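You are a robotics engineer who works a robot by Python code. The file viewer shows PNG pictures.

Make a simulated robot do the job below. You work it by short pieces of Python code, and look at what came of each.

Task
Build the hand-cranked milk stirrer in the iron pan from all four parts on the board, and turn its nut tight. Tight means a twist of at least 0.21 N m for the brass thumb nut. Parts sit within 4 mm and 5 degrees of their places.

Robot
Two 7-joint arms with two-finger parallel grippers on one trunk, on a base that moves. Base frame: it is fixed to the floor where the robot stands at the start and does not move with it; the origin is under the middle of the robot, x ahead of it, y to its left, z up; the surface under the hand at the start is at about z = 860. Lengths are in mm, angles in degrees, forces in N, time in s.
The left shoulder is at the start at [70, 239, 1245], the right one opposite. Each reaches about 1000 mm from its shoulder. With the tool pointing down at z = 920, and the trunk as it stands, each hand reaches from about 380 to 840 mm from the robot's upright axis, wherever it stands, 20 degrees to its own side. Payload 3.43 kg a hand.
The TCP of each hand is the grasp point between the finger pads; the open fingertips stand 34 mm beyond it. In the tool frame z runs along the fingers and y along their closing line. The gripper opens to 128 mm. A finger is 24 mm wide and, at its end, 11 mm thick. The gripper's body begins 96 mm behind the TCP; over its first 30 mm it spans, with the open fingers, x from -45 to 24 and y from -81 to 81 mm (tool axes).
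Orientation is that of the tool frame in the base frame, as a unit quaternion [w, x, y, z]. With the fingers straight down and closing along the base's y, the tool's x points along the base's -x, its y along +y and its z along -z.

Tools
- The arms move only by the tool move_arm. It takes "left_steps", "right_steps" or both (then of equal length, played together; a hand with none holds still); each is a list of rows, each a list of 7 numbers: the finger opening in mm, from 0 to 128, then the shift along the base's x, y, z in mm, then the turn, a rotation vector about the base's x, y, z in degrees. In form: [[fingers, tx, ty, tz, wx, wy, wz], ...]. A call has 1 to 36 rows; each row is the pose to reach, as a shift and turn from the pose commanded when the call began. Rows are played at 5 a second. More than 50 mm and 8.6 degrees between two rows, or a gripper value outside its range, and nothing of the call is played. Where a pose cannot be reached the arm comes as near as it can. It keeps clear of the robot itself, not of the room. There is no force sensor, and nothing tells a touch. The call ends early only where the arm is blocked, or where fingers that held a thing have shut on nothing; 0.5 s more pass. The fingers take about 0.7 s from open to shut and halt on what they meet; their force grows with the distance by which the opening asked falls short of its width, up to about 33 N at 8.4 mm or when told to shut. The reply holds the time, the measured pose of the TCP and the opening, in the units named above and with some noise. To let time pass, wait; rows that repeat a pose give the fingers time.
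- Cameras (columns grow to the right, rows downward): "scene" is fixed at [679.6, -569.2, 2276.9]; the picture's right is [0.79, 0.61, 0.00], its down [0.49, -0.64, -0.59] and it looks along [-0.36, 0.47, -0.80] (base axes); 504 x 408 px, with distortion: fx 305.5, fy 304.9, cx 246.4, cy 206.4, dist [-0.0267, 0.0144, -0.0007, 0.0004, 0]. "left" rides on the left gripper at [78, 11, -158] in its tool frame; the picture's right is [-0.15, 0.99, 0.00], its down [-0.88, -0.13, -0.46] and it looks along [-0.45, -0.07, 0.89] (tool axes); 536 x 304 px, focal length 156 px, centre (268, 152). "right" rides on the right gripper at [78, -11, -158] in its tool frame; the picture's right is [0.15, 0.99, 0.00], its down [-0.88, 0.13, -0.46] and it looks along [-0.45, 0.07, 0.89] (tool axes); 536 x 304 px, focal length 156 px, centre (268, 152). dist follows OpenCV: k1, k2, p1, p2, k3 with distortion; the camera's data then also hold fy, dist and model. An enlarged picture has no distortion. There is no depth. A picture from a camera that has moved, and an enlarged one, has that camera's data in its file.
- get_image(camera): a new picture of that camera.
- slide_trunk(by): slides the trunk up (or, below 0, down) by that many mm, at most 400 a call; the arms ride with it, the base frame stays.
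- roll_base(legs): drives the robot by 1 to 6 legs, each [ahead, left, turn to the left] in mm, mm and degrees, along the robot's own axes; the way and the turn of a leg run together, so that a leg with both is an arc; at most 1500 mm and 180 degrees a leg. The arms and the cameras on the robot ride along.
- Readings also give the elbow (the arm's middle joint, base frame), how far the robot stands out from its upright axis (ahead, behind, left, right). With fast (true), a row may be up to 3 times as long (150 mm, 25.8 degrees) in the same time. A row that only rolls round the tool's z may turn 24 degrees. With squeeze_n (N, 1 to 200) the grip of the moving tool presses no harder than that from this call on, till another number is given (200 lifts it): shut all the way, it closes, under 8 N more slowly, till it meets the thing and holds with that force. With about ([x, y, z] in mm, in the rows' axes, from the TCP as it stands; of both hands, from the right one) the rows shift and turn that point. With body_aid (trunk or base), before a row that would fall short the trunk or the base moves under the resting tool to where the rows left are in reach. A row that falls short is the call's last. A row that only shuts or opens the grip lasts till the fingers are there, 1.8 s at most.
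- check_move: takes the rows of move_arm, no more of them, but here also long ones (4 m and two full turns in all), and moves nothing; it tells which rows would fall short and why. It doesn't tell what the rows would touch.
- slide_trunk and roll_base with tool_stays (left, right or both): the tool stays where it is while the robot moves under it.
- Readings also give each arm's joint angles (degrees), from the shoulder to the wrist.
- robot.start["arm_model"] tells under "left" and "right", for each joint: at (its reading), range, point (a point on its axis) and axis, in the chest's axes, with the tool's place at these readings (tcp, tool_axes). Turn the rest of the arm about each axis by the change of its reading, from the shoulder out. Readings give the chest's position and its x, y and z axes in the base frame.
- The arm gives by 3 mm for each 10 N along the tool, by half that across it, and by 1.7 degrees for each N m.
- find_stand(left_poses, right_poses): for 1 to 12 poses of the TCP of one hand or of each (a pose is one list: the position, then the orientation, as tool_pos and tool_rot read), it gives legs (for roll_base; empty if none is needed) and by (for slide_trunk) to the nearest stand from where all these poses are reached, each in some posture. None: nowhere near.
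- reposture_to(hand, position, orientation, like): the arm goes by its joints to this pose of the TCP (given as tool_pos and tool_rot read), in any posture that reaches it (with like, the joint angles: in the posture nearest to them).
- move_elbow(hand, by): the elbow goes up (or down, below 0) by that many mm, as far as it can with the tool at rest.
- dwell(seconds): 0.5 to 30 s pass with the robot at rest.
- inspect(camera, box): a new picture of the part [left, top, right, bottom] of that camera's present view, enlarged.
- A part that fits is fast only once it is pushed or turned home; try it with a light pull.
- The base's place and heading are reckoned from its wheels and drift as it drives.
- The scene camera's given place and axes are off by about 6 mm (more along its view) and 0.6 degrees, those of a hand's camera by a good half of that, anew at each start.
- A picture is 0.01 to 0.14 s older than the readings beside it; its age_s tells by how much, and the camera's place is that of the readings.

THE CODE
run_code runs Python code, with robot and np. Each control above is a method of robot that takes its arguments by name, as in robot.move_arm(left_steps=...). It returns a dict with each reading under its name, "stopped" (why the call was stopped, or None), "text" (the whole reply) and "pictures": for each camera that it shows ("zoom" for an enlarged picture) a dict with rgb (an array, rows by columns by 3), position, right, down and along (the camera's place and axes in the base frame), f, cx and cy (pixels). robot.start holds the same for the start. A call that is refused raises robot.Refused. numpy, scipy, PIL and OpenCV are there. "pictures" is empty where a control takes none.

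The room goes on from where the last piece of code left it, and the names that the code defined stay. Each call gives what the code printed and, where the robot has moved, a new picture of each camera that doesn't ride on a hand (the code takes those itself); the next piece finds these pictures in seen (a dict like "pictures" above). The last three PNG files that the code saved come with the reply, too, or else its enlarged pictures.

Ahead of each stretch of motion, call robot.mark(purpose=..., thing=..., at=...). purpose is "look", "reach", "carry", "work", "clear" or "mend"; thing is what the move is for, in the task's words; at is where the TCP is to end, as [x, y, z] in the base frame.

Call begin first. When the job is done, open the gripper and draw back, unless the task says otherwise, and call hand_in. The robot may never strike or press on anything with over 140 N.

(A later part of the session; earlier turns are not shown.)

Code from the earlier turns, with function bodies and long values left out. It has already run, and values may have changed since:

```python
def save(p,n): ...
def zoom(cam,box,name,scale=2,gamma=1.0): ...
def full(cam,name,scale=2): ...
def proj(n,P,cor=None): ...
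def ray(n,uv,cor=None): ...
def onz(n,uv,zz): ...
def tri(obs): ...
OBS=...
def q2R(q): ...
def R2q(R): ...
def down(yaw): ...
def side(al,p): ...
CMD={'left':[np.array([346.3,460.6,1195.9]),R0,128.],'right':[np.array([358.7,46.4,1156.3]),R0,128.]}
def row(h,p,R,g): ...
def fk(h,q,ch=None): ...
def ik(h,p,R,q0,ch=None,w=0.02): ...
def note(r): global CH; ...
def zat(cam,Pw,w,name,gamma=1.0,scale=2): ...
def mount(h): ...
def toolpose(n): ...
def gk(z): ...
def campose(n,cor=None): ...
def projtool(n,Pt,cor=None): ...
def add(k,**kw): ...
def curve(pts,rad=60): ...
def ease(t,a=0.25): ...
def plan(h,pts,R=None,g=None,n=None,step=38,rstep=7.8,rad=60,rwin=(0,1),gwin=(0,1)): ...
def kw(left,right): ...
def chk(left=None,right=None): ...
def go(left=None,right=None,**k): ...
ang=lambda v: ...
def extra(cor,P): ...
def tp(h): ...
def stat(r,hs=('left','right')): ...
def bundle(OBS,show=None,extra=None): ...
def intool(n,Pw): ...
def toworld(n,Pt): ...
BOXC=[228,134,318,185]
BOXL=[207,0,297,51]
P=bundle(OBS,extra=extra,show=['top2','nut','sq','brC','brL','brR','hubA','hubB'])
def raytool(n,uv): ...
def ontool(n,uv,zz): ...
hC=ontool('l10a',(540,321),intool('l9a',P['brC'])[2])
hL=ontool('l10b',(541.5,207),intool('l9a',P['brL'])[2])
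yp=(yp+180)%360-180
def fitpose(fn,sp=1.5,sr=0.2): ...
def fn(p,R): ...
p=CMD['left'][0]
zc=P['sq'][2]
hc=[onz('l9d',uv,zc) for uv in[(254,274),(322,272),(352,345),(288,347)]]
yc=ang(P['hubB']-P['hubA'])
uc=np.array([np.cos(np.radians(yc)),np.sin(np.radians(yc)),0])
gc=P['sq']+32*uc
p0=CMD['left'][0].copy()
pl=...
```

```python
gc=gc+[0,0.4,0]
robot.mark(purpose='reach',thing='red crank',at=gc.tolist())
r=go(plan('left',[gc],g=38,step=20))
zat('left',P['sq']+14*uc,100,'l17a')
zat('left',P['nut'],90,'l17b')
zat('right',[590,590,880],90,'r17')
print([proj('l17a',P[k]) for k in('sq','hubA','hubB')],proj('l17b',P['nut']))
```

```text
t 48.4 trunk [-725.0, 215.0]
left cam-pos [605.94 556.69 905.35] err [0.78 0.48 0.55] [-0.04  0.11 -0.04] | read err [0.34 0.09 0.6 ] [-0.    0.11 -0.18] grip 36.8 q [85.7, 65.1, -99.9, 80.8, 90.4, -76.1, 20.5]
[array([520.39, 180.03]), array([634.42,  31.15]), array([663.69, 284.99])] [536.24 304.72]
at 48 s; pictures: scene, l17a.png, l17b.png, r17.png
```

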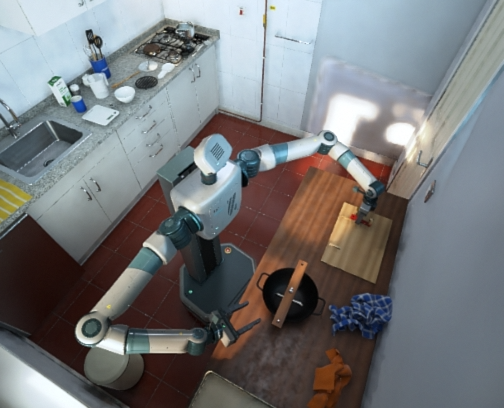

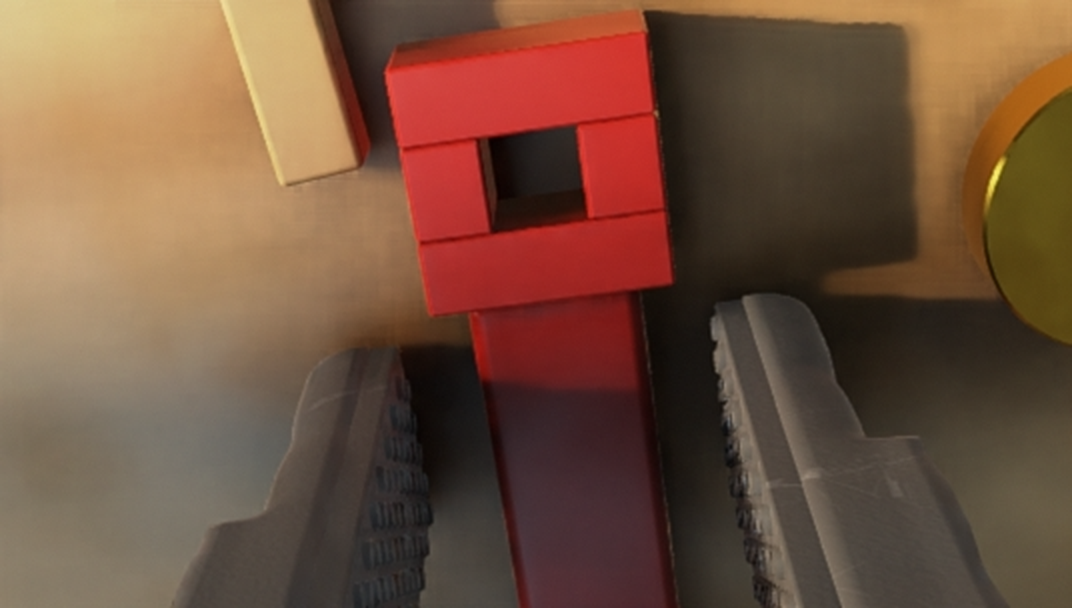

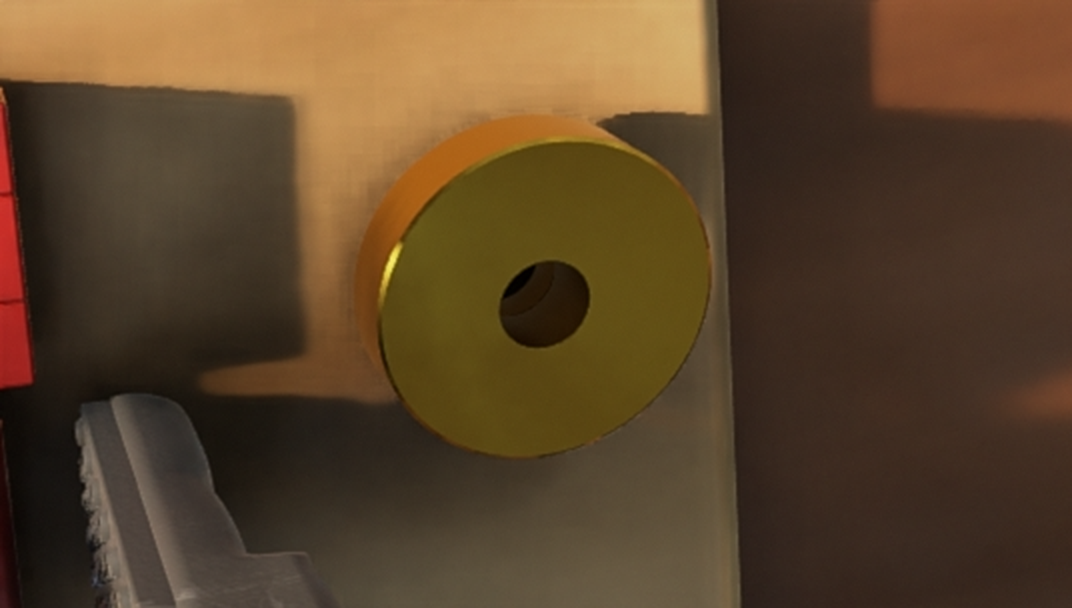

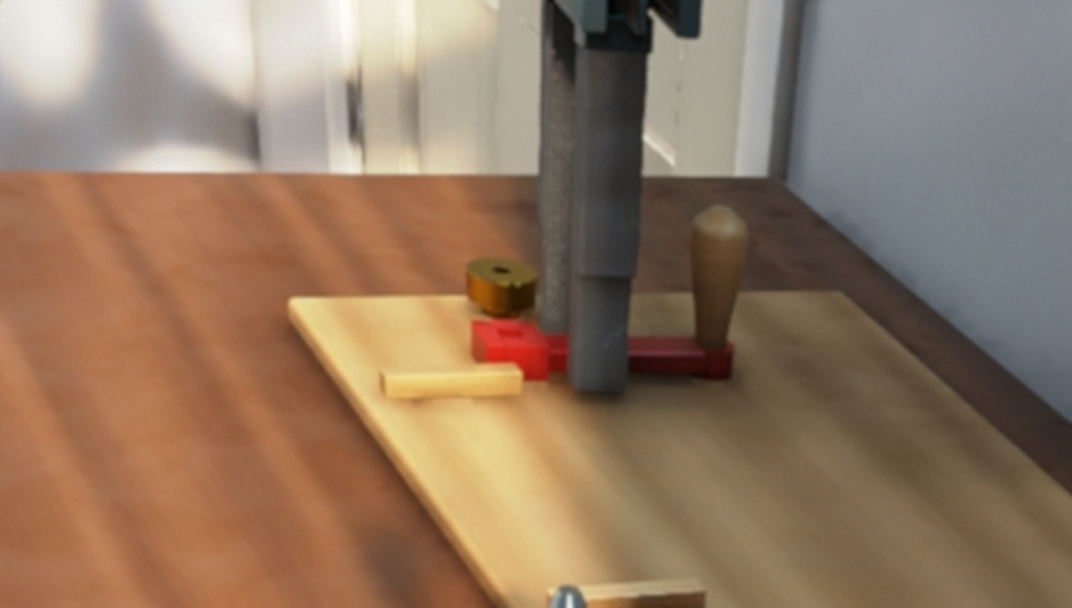

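```python
add('sq',l16a=(518.5,178),l17a=(534,179)); add('hubA',l16a=(586,88),l17a=(647,31)); add('hubB',l16a=(602,243),l17a=(674,284)); add('nut',l16a=(874.5,197.5),l17b=(544.5,304.5))
add('pinLtop',r16=(246,19)); add('top2',r16=(538.5,239.5)); OBS['bcorner']={'r16':(981,133),'r8a':(968,180),'r2a':(1043,553),'l1b':(166,447)}
r=go([(gc,down(yc),0)])
BOXK=[220,88,320,145]
zoom('left',BOXK,'l18a')
```

```text
t 49.0 trunk [-725.0, 215.0]
left cam-pos [605.61 555.93 906.14] err [ 0.46 -0.27  1.34] [-0.02  0.12 -0.11] | read err [ 0.54 -0.41  0.6 ] [-0.01  0.23 -0.07] grip 19.2 q [85.7, 65.0, -99.9, 80.9, 90.4, -76.1, 20.6]
at 49 s; pictures: scene, l18a.png
```

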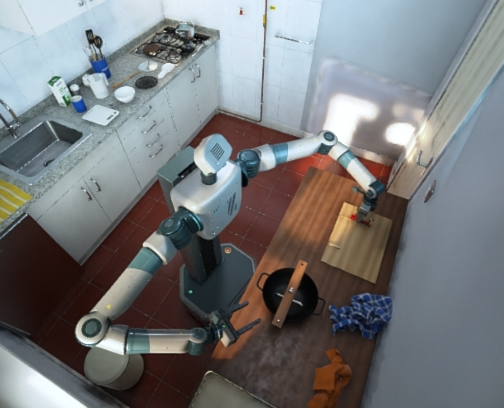

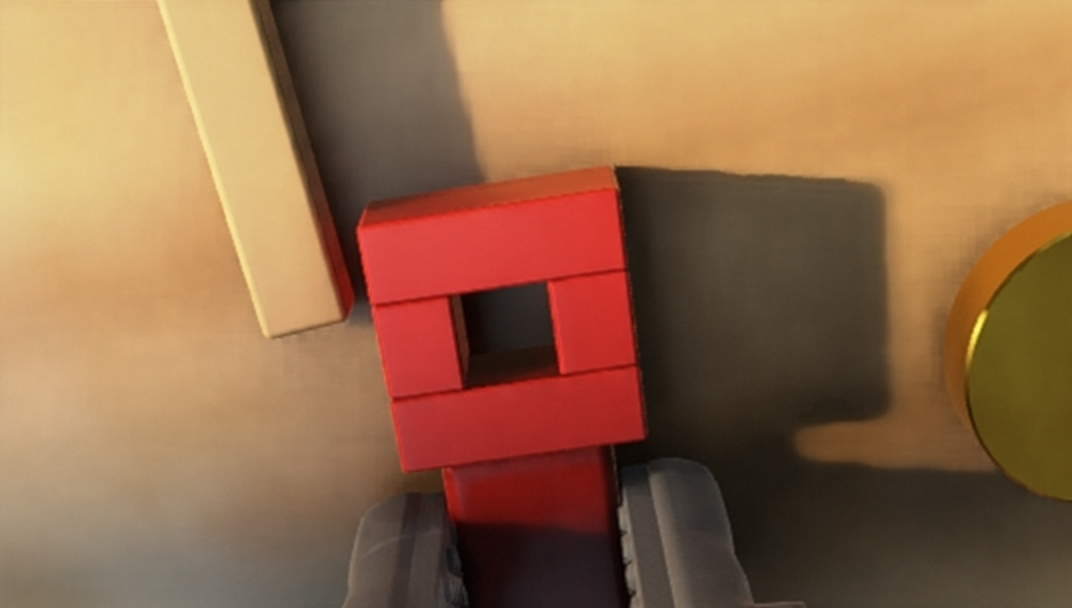

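```python
P=bundle(OBS,extra=extra,show=['top2','nut','sq','hubA','hubB','pinLtop','pinRtop'])
print(intool('l17a',P['sq']),toolpose('l17a')[0]-gc)
```

```text
cost 70.4 finger [11.37 34.48]
scene [ 2.32 -3.68 -2.86 -0.29  0.18  0.31] [1.96 2.34 2.07 0.09 0.07 0.07]
left [-3.24 -3.31  2.55  0.02  0.04 -0.29] [0.32 0.44 0.58 0.1  0.07 0.06]
right [-1.14  0.05 11.12  0.41 -0.05  0.56] [0.37 0.43 0.82 0.08 0.08 0.08]
b2 [ 0.77 -0.13 -0.37 -0.06  0.02 -0.02] 
l7c [ 0.14 -0.82  0.23  0.06 -0.05 -0.03] 
l5b [ 0.1  -0.67  0.57  0.06  0.02 -0.06] 
l6b [ 0.   -0.91 -0.35  0.07  0.01 -0.02] 
l1b [-0.37 -0.29  0.34  0.11 -0.03  0.13] 
l16a [-0.29 -0.41  0.06  0.05 -0.02 -0.04] 
l17a [-0.76  0.3  -1.   -0.01 -0.03 -0.04] 
l3a [-0.16  0.01 -0.16  0.01  0.02 -0.04] 
l2b [-0.16  0.03 -0.13  0.04  0.01  0.02] 
l8b [ 0.43  0.04  0.5  -0.01 -0.02  0.06] 
l9b [-0.1  -0.76 -0.73  0.03  0.05  0.11] 
c2 [ 0.42  0.23  0.31 -0.04 -0.06  0.01] 
r8a [ 1.19 -0.26  0.05  0.05  0.13  0.01] 
r5b [ 0.83 -0.52 -0.15 -0.04  0.01  0.09] 
r16 [ 0.42  0.04  0.32  0.1   0.14 -0.07] 
r2a [ 0.    0.32 -0.62  0.03  0.1   0.04] 
nut [580.09 617.7  885.45] +- [0.41 0.43 0.73] {'a2': [1.0, 0.4], 'b2': [0.7, 0.8], 'c2': [-0.8, 0.1], 'l1d': [-0.4, -0.4], 'l2c': [0.3, -0.2], 'r2a': [-0.6, 0.1], 'l3c': [0.1, -0.0], 'l8': [0.3, 0.4], 'l9c': [0.0, 0.3], 'l16a': [-0.1, -0.1], 'l17b': [0.5, -0.1]}
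sq [573.39 553.65 882.3 ] +- [0.37 0.38 0.72] {'a2': [-1.1, 2.0], 'b2': [0.5, 0.4], 'c2': [-0.1, 0.0], 'l1d': [0.5, -0.5], 'l2c': [1.2, 0.6], 'l3c': [-1.3, 0.4], 'r5b': [-0.4, 0.1], 'l8c': [0.3, -0.2], 'l9d': [-0.5, -1.1], 'l16a': [-0.0, 0.0], 'l17a': [-0.8, 0.1]}
pinLtop [509.54  87.24 983.52] +- [0.31 0.36 0.54] {'b1': [0.2, 0.6], 'b3': [0.3, -0.7], 'c1': [1.5, -1.0], 'l1c': [-0.2, 0.2], 'l5a': [-0.1, -0.1], 'r5b': [0.7, -0.7], 'r2a': [-0.6, -0.0], 'l6a': [0.0, -0.1], 'l7a': [-0.1, -0.1], 'r8a': [0.3, -0.1], 'r16': [0.5, 0.5]}
pinRtop [ 565.59 -198.8   983.26] +- [0.46 0.51 0.58] {'b1': [0.4, -0.4], 'b3': [-0.6, 1.3], 'l5b': [0.1, 0.0], 'l6b': [-0.0, -0.0], 'l7b': [-0.1, -0.1]}
hubA [558.61 566.41 881.87] +- [0.38 0.4  0.73] {'a2': [-2.2, -1.1], 'b2': [-0.7, -0.2], 'c2': [1.3, -1.4], 'l1d': [0.7, 1.6], 'l2c': [-0.0, -0.1], 'l3c': [0.4, -0.2], 'l8c': [-0.4, 0.4], 'l9d': [1.2, -0.4], 'l16a': [-0.7, 0.3], 'l17a': [-0.1, 0.1]}
hubB [586.2  568.59 882.13] +- [0.38 0.39 0.72] {'a2': [1.4, 0.3], 'b2': [-0.1, -0.6], 'c2': [-0.7, 1.1], 'l1d': [-0.4, 0.3], 'l2c': [-1.6, -0.1], 'l3c': [0.6, -0.1], 'l8c': [-0.3, 0.1], 'l9d': [-0.9, 0.0], 'l16a': [0.7, -0.4], 'l17a': [0.1, -0.0]}
top2 [ 537.51  -56.61 1008.77] +- [0.38 0.43 0.54] {'l7c': [0.2, 0.1], 'r8a': [0.3, 0.0], 's8': [-0.9, 0.3], 'r16': [-0.1, -0.0]}
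[32.37  0.51 24.16] [ 0.58 -0.35  1.6 ]
at 49 s; pictures: none, as the robot has not moved
```

```python
zk=24.1
hk4=np.array([ontool('l18a',uv,zk) for uv in[(447,296),(550,281),(560,375),(462,389)]]); ok4=np.array([ontool('l18a',uv,zk+.3) for uv in[(358,226),(619,188),(647,439),(402,472)]])
print(hk4,ok4); hK=hk4.mean(0); print(hK,ok4.mean(0),'yaw in tool',ang(ok4[0]+ok4[1]-ok4[2]-ok4[3]),ang(ok4[1]+ok4[2]-ok4[0]-ok4[3])-90)
yk=-76.3
pk=P['top2']-down(yk).apply(hK+[0,0,13.7])+[0,0,3.5]-np.array([-0.7,1.2,1.0]); print(pk)
p0=CMD['left'][0]
pl=plan('left',[p0+[0,-5,100],[575,300,1060],pk+[0,15,25],pk],down(yk),rad=55,step=40,rwin=(.08,.88))
print(len(pl),[x[0].round().tolist() for x in pl]); chk(pl)
robot.mark(purpose='carry',thing='red crank onto the square of the shaft',at=(pk-[0,0,32]).tolist())
r=go(pl)
zoom('left',BOXK,'l19a'); zat('right',[538,-56,1005],90,'r19'); zat('left',P['pinLtop'],130,'l19b')
print('ideal',projtool('l19a',hK+[0,0,17.2]),proj('l19a',P['top2']))
```

```text
[[37.51 -5.79 24.1 ]
 [37.53  5.38 24.1 ]
 [27.13  5.09 24.1 ]
 [27.1  -5.81 24.1 ]] [[ 46.11 -13.93  24.4 ]
 [ 46.06  13.82  24.4 ]
 [ 18.36  13.78  24.4 ]
 [ 18.42 -14.08  24.4 ]]
[32.32 -0.28 24.1 ] [32.24 -0.1  24.4 ] yaw in tool 0.20326373365121378 0.11434546490970376
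[ 546.14  -89.14 1049.07]
25 [[605.0, 556.0, 908.0], [605.0, 556.0, 917.0], [605.0, 555.0, 933.0], [605.0, 553.0, 955.0], [604.0, 546.0, 983.0], [602.0, 522.0, 1007.0], [597.0, 485.0, 1019.0], [593.0, 447.0, 1028.0], [588.0, 408.0, 1036.0], [583.0, 370.0, 1045.0], [579.0, 332.0, 1053.0], [575.0, 293.0, 1058.0], [571.0, 253.0, 1062.0], [568.0, 214.0, 1063.0], [565.0, 175.0, 1065.0], [562.0, 135.0, 1066.0], [559.0, 96.0, 1068.0], [556.0, 56.0, 1069.0], [553.0, 17.0, 1071.0], [550.0, -18.0, 1072.0], [548.0, -46.0, 1071.0], [547.0, -68.0, 1067.0], [546.0, -81.0, 1059.0], [546.0, -87.0, 1052.0], [546.0, -89.0, 1049.0]]
every row is in reach
t 54.9 trunk [-725.0, 215.0]
left cam-pos [ 546.4  -90.9 1049.3] err [ 0.26 -1.77  0.23] [ 0.1  -0.26  0.04] | read err [ 0.56 -1.66 -0.37] [ 0.02 -0.16 -0.05] grip 19.2 q [97.1, 5.4, -92.3, 93.7, 96.5, -87.9, 11.7]
ideal [505.74 296.51] [498.52 272.54]
at 55 s; pictures: scene, l19a.png, r19.png, l19b.png
```

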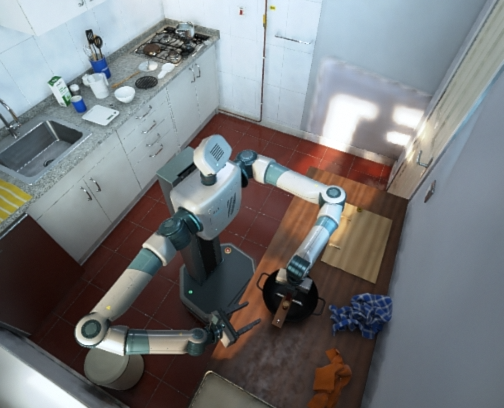

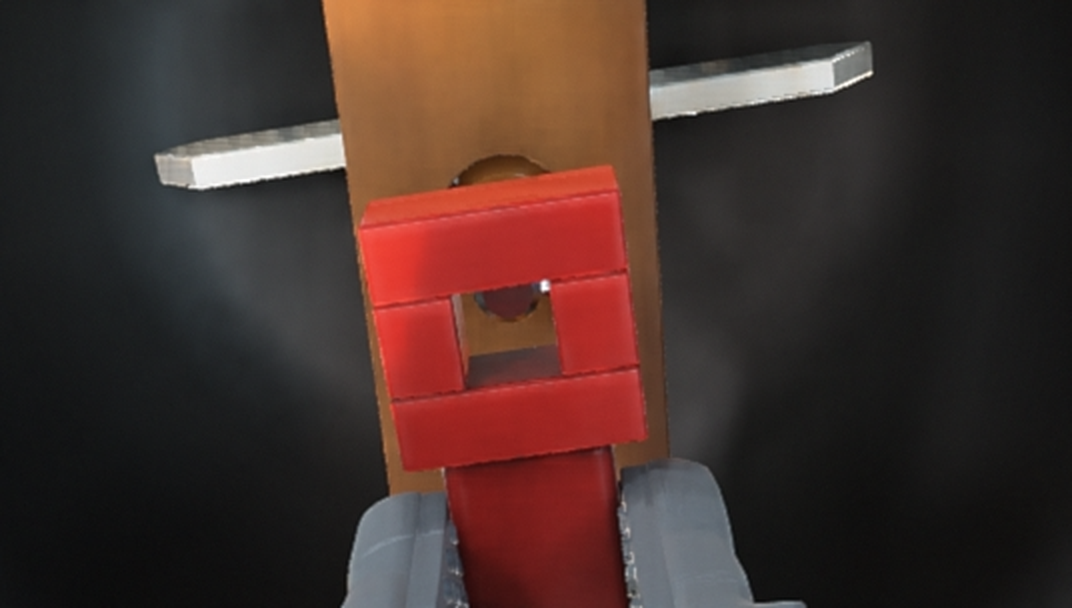

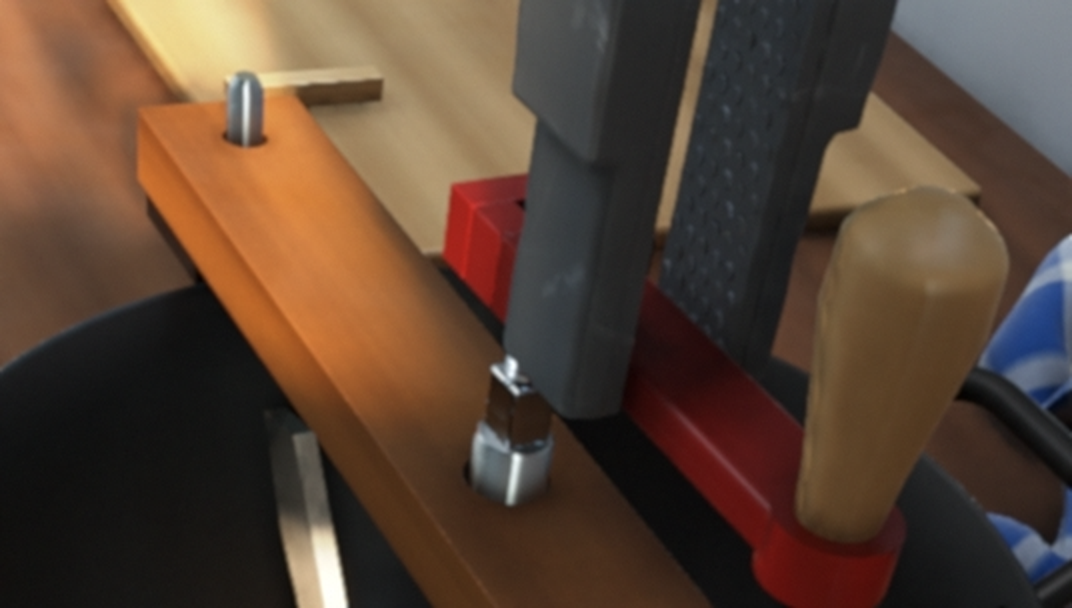

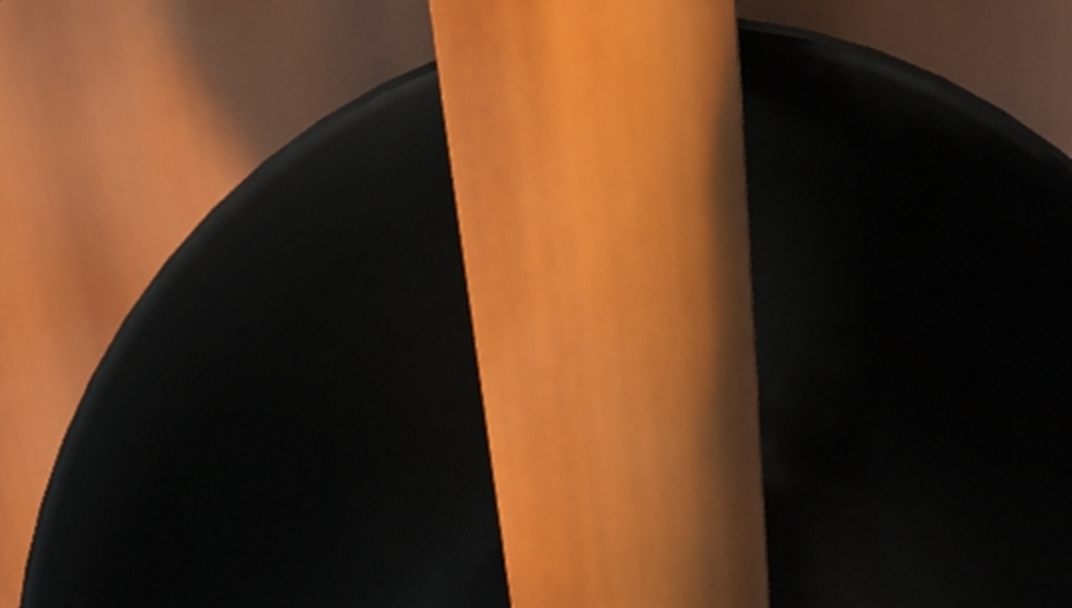

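```python
b=ontool('l19a',(834.5,70.5),161)-ontool('l19a',(194,173.5),161); print('blade in tool',ang(b)-90,np.linalg.norm(b))
d=ontool('l19a',(508,291),zk+17.2)-hK; d[2]=0; print(d)
p=CMD['left'][0]+down(yk).apply(d)
r=go([(p+[0,0,dz],down(yk),0) for dz in(-2,-7,-13,-17,-18.2)])
zoom('left',BOXK,'l20a'); zat('right',[538,-56,1005],90,'r20'); zoom('scene',[262,275,317,325],'s20')
print('ideal',projtool('l20a',hK+[0,0,-1]),proj('l20a',P['top2']))
```

```text
blade in tool -0.5515022718086158 117.57753505300342
[0.61 0.36 0.  ]
t 56.2 trunk [-725.0, 215.0]
left cam-pos [ 548.49  -89.24 1032.77] err [ 2.14 -0.78  1.89] [ 0.04 -0.17  0.14] | read err [ 1.65 -0.24  1.73] [ 0.02 -0.16 -0.05] grip 19.2 q [95.7, 5.6, -93.1, 93.9, 95.1, -87.0, 11.7]
ideal [504.66 338.37] [477.88 321.6 ]
at 56 s; pictures: scene, l20a.png, r20.png, s20.png
```

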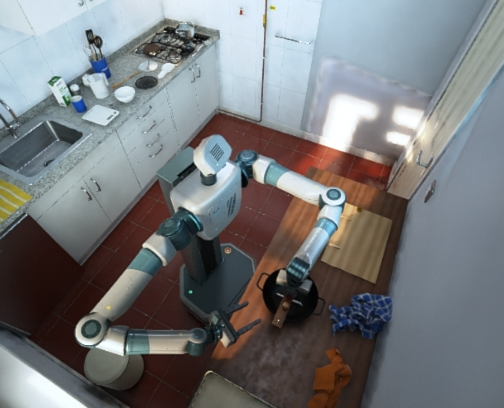

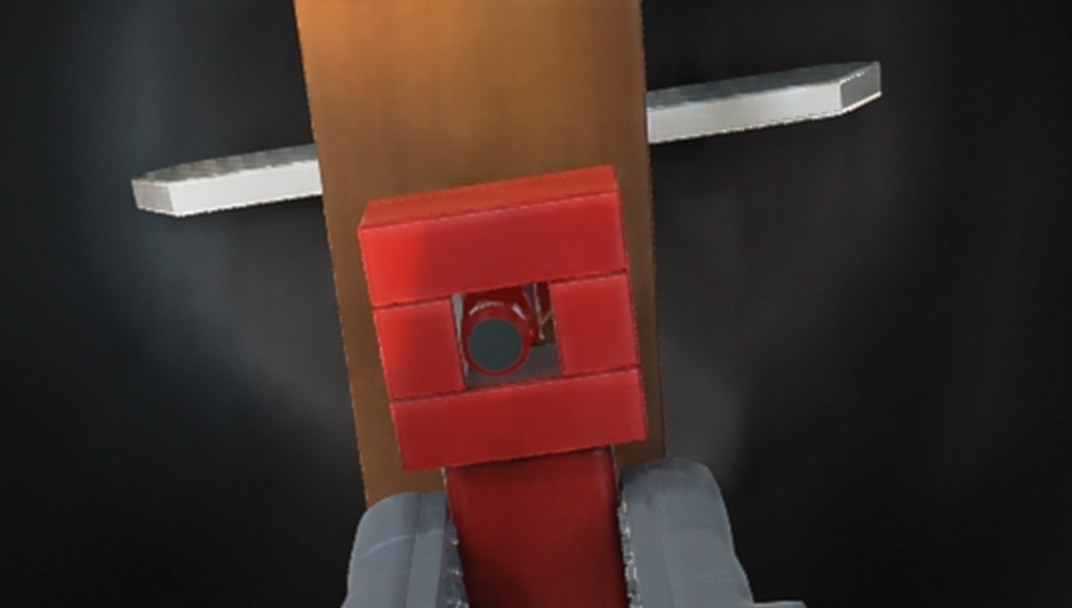

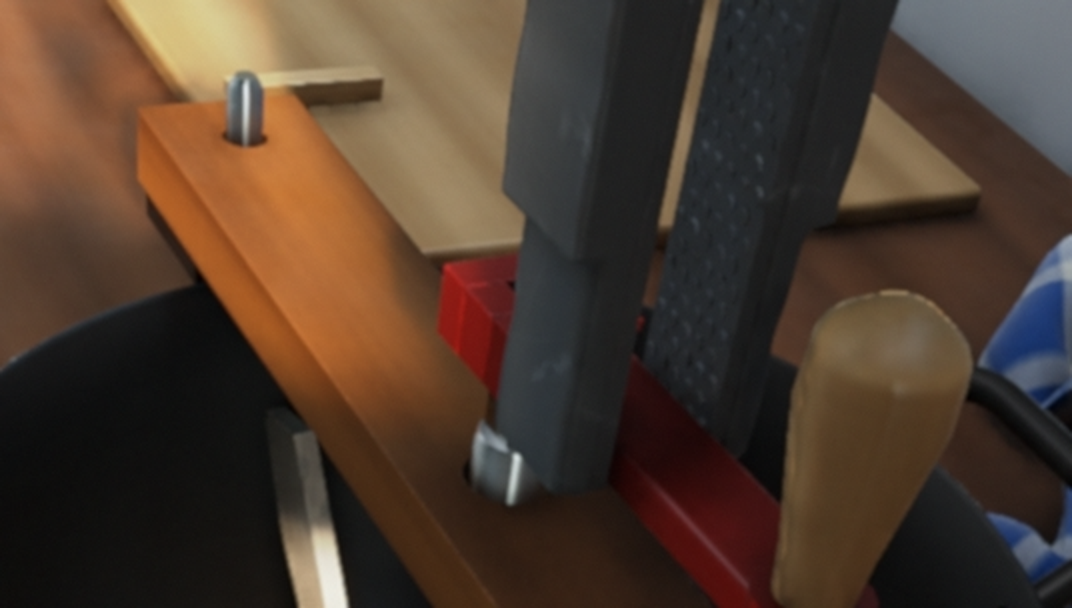

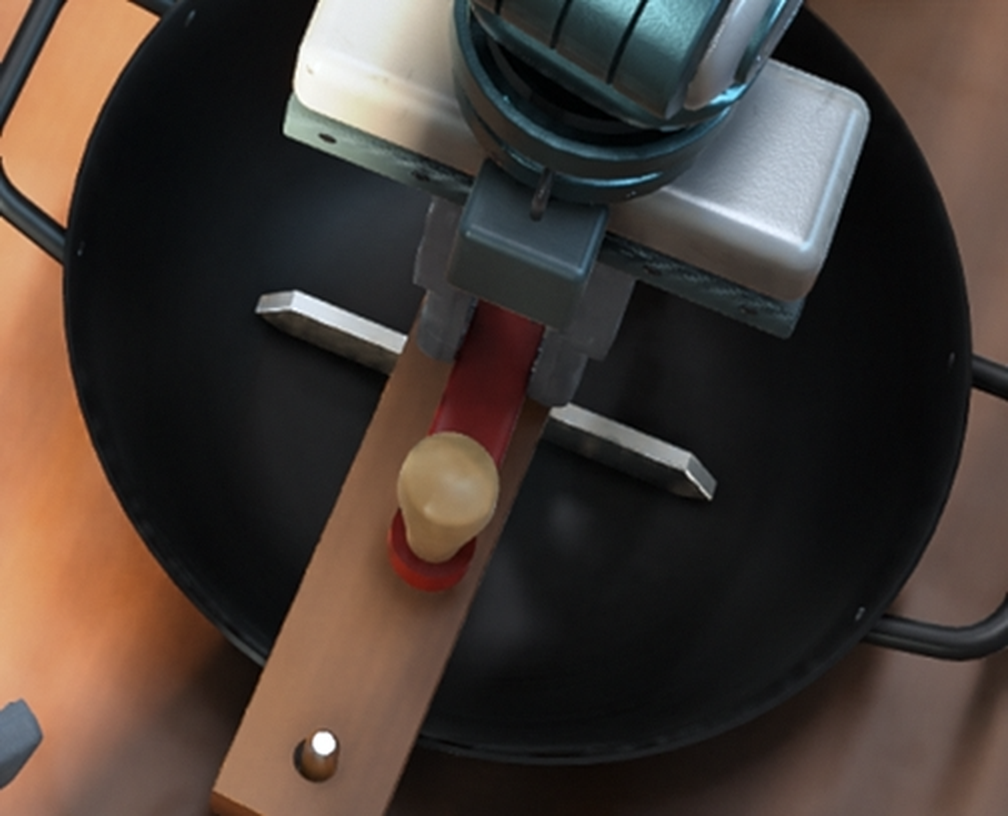

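```python
hK=np.array([ontool('l20a',uv,zk) for uv in[(450,297),(550,282),(560,376),(463,390)]]).mean(0); print(hK)
d=ontool('l20a',(494.5,344.5),zk-0.7)-hK; d[2]=0; print(d)
yk=yk+0.4
p=CMD['left'][0]+CMD['left'][1].apply(hK+d)-down(yk).apply(hK)
r=go([(p+[0,0,-0.5],down(yk),0)])
zoom('left',BOXK,'l21a')
print('ideal',projtool('l21a',hK+[0,0,-1.2]))
```

```text
[32.19 -0.19 24.1 ]
[-0.47 -1.3   0.  ]
t 56.8 trunk [-725.0, 215.0]
left cam-pos [ 545.27  -88.73 1030.72] err [-0.15  0.44  0.35] [ 0.21 -0.1   0.09] | read err [0.48 0.67 1.63] [ 0.18 -0.14 -0.04] grip 19.2 q [95.6, 5.5, -93.2, 94.0, 95.1, -87.0, 12.3]
ideal [505.65 339.87]
at 57 s; pictures: scene, l21a.png
```

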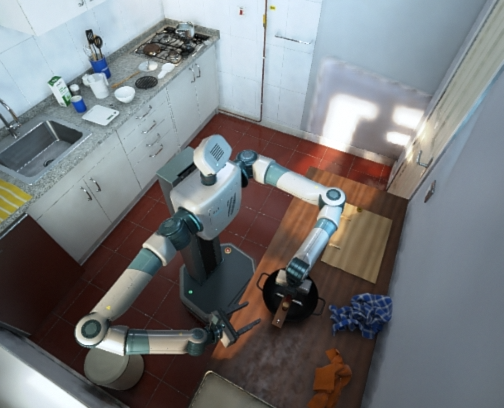

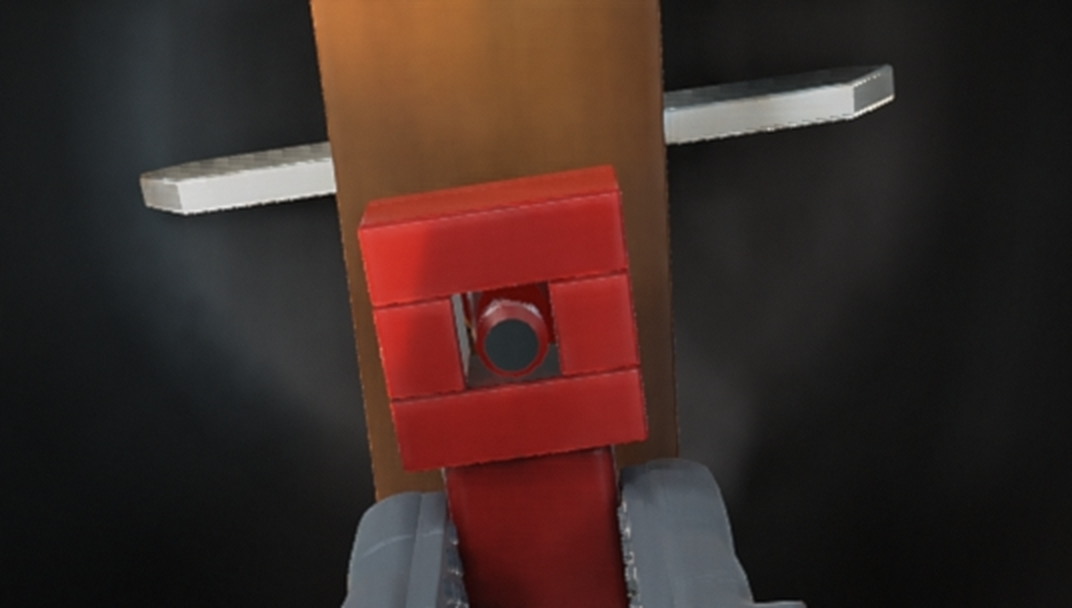

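```python
d=ontool('l21a',(510.5,344.5),zk-1.5)-hK; d[2]=0; print(d)
p=CMD['left'][0]+down(yk).apply(d*0.8)
r=go([(p+[0,0,-0.7],down(yk),0),(p+[0,0,-3.5],down(yk),0)])
zoom('left',BOXK,'l22a'); zat('right',[538,-56,1005],90,'r22')
print('ideal',projtool('l22a',hK+[0,0,-5]))
```

```text
[-0.5   0.46  0.  ]
t 57.7 trunk [-725.0, 215.0]
left cam-pos [ 547.55  -91.65 1027.15] err [ 1.69 -2.19  0.27] [ 0.2  -0.11  0.2 ] | read err [ 0.83  0.26 -0.87] [ 0.18 -0.14 -0.04] grip 19.2 q [95.2, 5.3, -93.4, 93.8, 94.7, -86.9, 12.4]
ideal [505.42 349.61]
at 58 s; pictures: scene, l22a.png, r22.png
```

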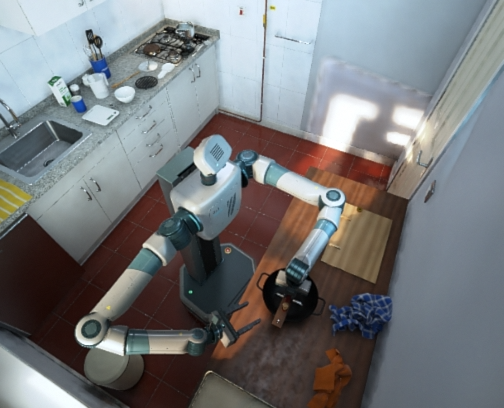

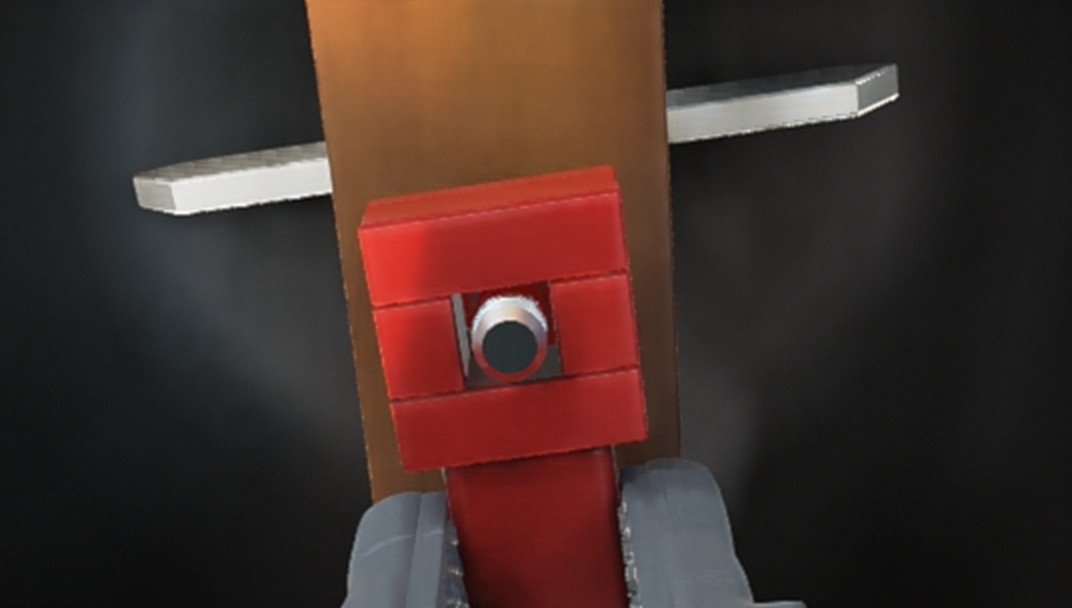

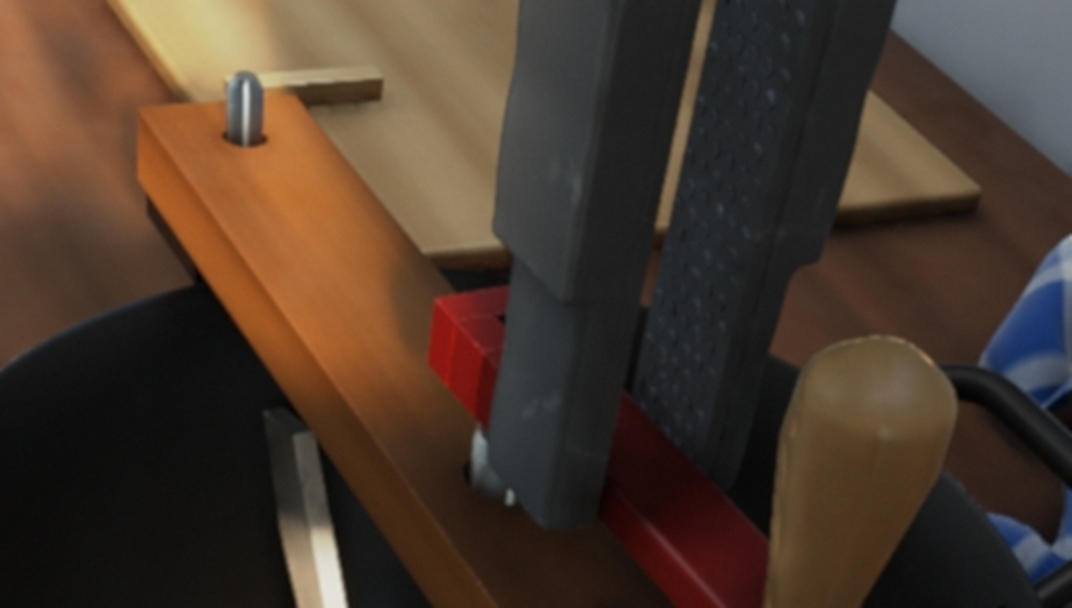

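```python
p=CMD['left'][0]
robot.mark(purpose='work',thing='red crank onto the square of the shaft',at=(p-[0,0,10]).tolist())
r=go([(p+[0.1,0,dz],down(yk),0) for dz in(-1.5,-4,-6.5,-8.5,-10)])
zoom('left',BOXK,'l23a'); zat('right',[538,-56,1005],90,'r23')
print('ideal',projtool('l23a',hK+[0,0,-15]))
```

```text
t 59.2 trunk [-725.0, 215.0]
left cam-pos [ 548.22  -90.1  1018.52] err [ 2.26 -0.64  1.65] [ 0.14 -0.12  0.15] | read err [-0.27  0.96  0.93] [ 0.09 -0.07  0.03] grip 19.2 q [94.4, 5.5, -93.9, 93.9, 93.9, -86.3, 12.4]
ideal [504.77 377.13]
at 59 s; pictures: scene, l23a.png, r23.png
```

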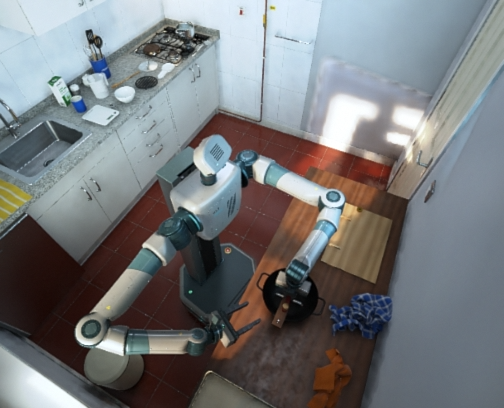

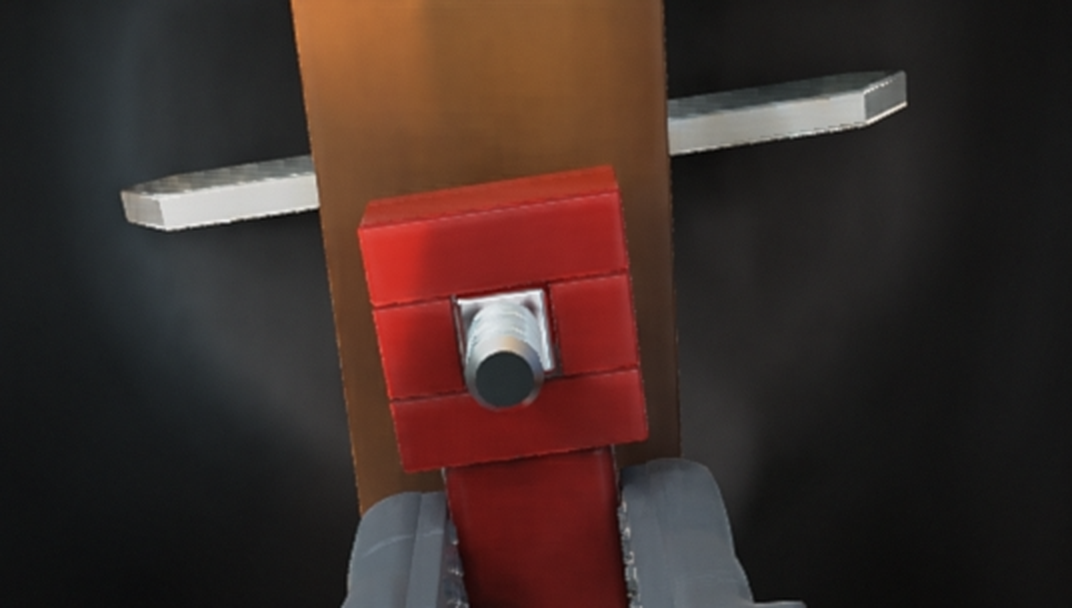

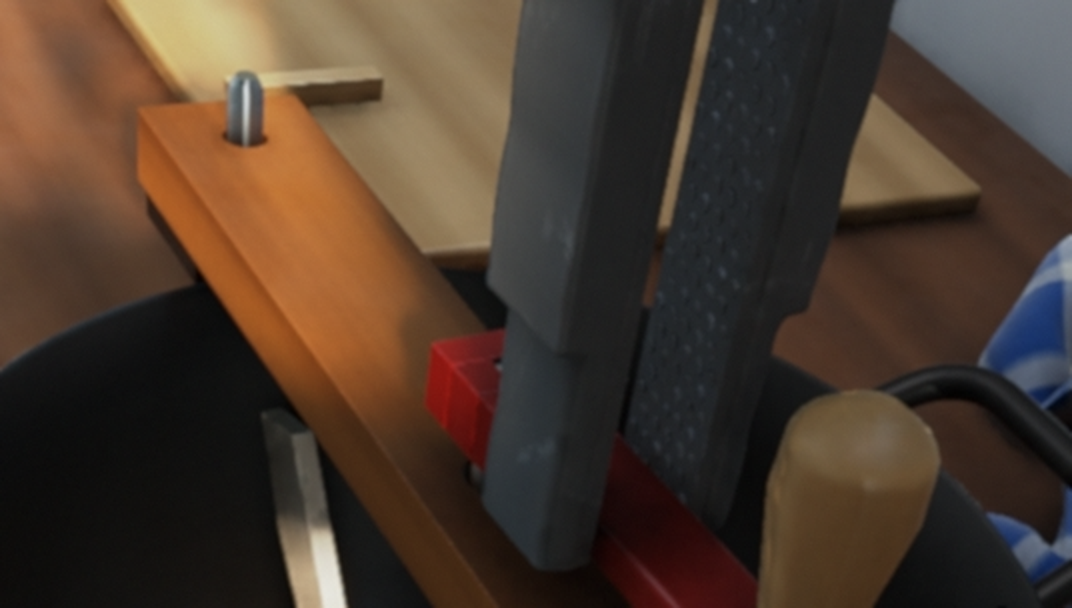

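```python
p=CMD['left'][0]
robot.mark(purpose='clear',thing='red crank',at=(p+[0,0,60]).tolist())
r=go([(p+[0,0,0.5],down(yk),46)])
zoom('left',BOXK,'l24a'); zat('right',[545,-90,1000],120,'r24'); full('left','l24')
```

```text
t 60.0 trunk [-725.0, 215.0]
left cam-pos [ 547.97  -90.24 1018.63] err [ 2.01 -0.78  1.26] [ 0.2  -0.07  0.15] | read err [-0.57  0.76  0.53] [ 0.25 -0.05  0.03] grip 46.2 q [94.4, 5.4, -93.8, 93.8, 93.9, -86.4, 12.4]
at 60 s; pictures: scene, l24a.png, r24.png, l24.png
```

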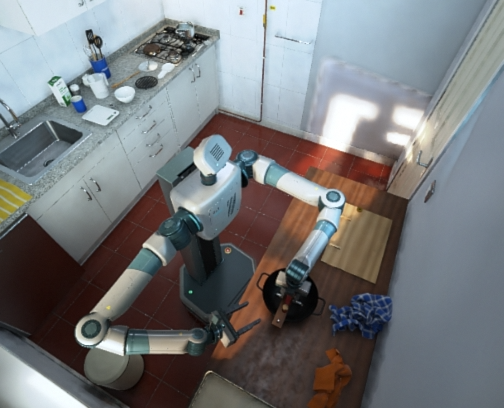

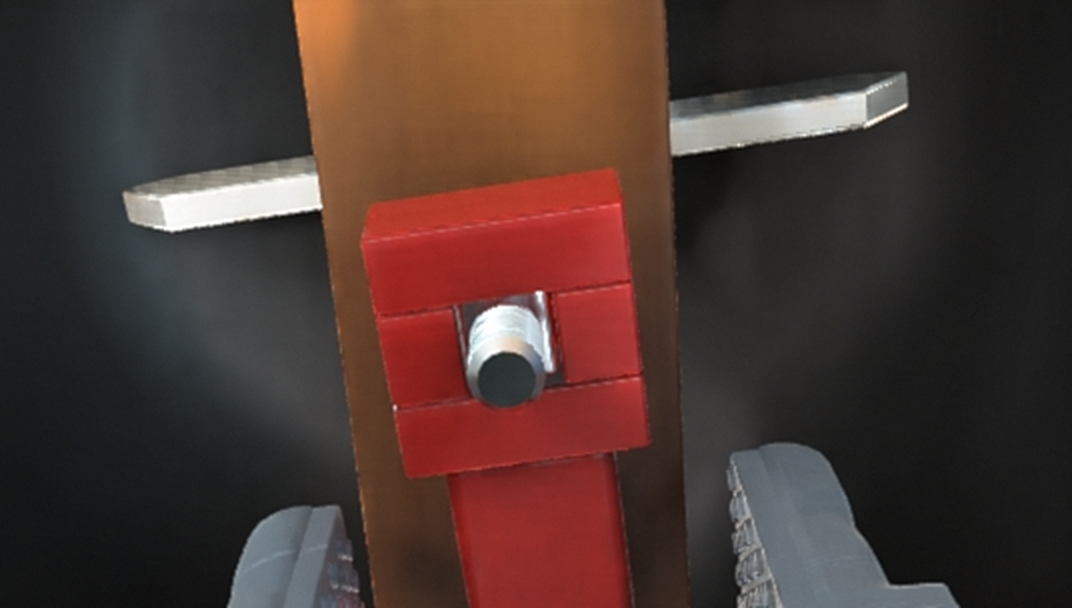

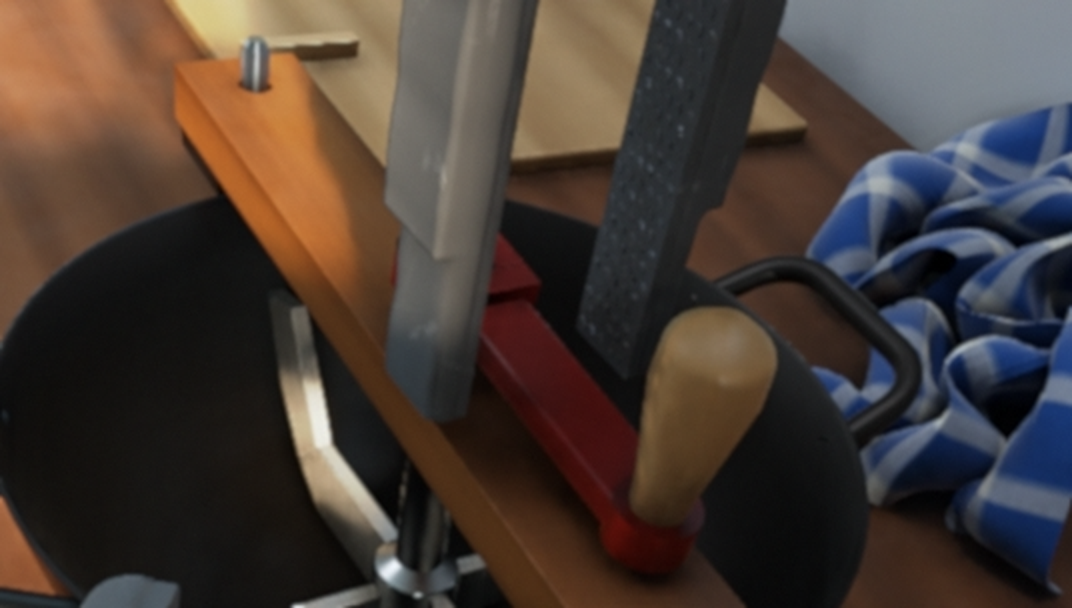

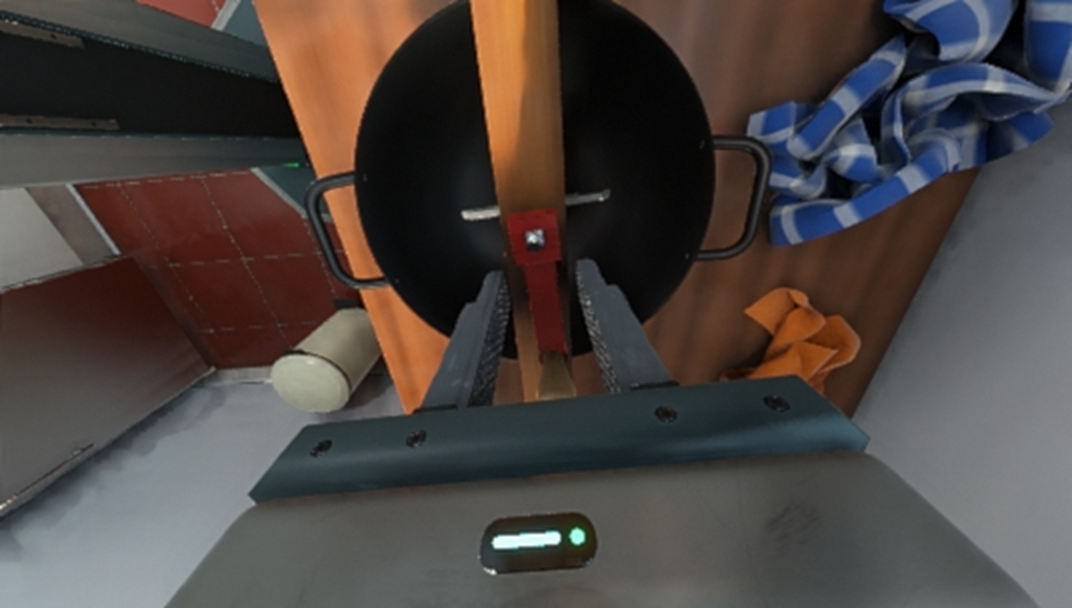

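```python
yn=5
gn=P['nut'].copy(); gn[2]=905.3; gn+=[-0.5,0.3,0]
p0=CMD['left'][0].copy()
pl=plan('left',[[p0[0],p0[1],1085],[562,300,1050],gn+[0,-15,105],gn+[0,0,55]],down(yn),58,rad=35,step=42,rwin=(.1,.88),gwin=(.2,.9))
print(len(pl),[x[0].round().tolist() for x in pl]); chk(pl+[(gn,down(yn),55)])
robot.mark(purpose='reach',thing='brass thumb nut',at=gn.tolist())
r=go(pl)
zat('left',P['nut'],110,'l25a')
zat('right',[545,-90,1000],120,'r25')
zoom('scene',[262,275,317,325],'s25')
print(proj('l25a',P['nut']))
```

```text
26 [[546.0, -89.0, 1021.0], [546.0, -89.0, 1030.0], [546.0, -89.0, 1046.0], [546.0, -86.0, 1067.0], [547.0, -64.0, 1082.0], [548.0, -30.0, 1080.0], [550.0, 10.0, 1076.0], [552.0, 51.0, 1072.0], [553.0, 91.0, 1069.0], [555.0, 132.0, 1065.0], [557.0, 172.0, 1061.0], [558.0, 213.0, 1058.0], [560.0, 253.0, 1054.0], [562.0, 294.0, 1050.0], [564.0, 334.0, 1045.0], [566.0, 375.0, 1040.0], [569.0, 415.0, 1035.0], [571.0, 456.0, 1030.0], [573.0, 496.0, 1024.0], [576.0, 536.0, 1019.0], [578.0, 570.0, 1015.0], [579.0, 596.0, 1004.0], [580.0, 609.0, 987.0], [580.0, 614.0, 972.0], [580.0, 617.0, 963.0], [580.0, 618.0, 960.0]]
every row is in reach
t 66.5 trunk [-725.0, 215.0]
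left cam-pos [579.77 619.86 960.7 ] err [0.19 1.86 0.4 ] [-0.02 -0.    0.12] | read err [ 0.01  0.9  -0.2 ] [-0.11 -0.    0.16] grip 58.4 q [90.2, 70.9, -97.8, 79.1, 91.5, -82.4, 13.1]
[537.55 305.89]
at 67 s; pictures: scene, l25a.png, r25.png, s25.png
```

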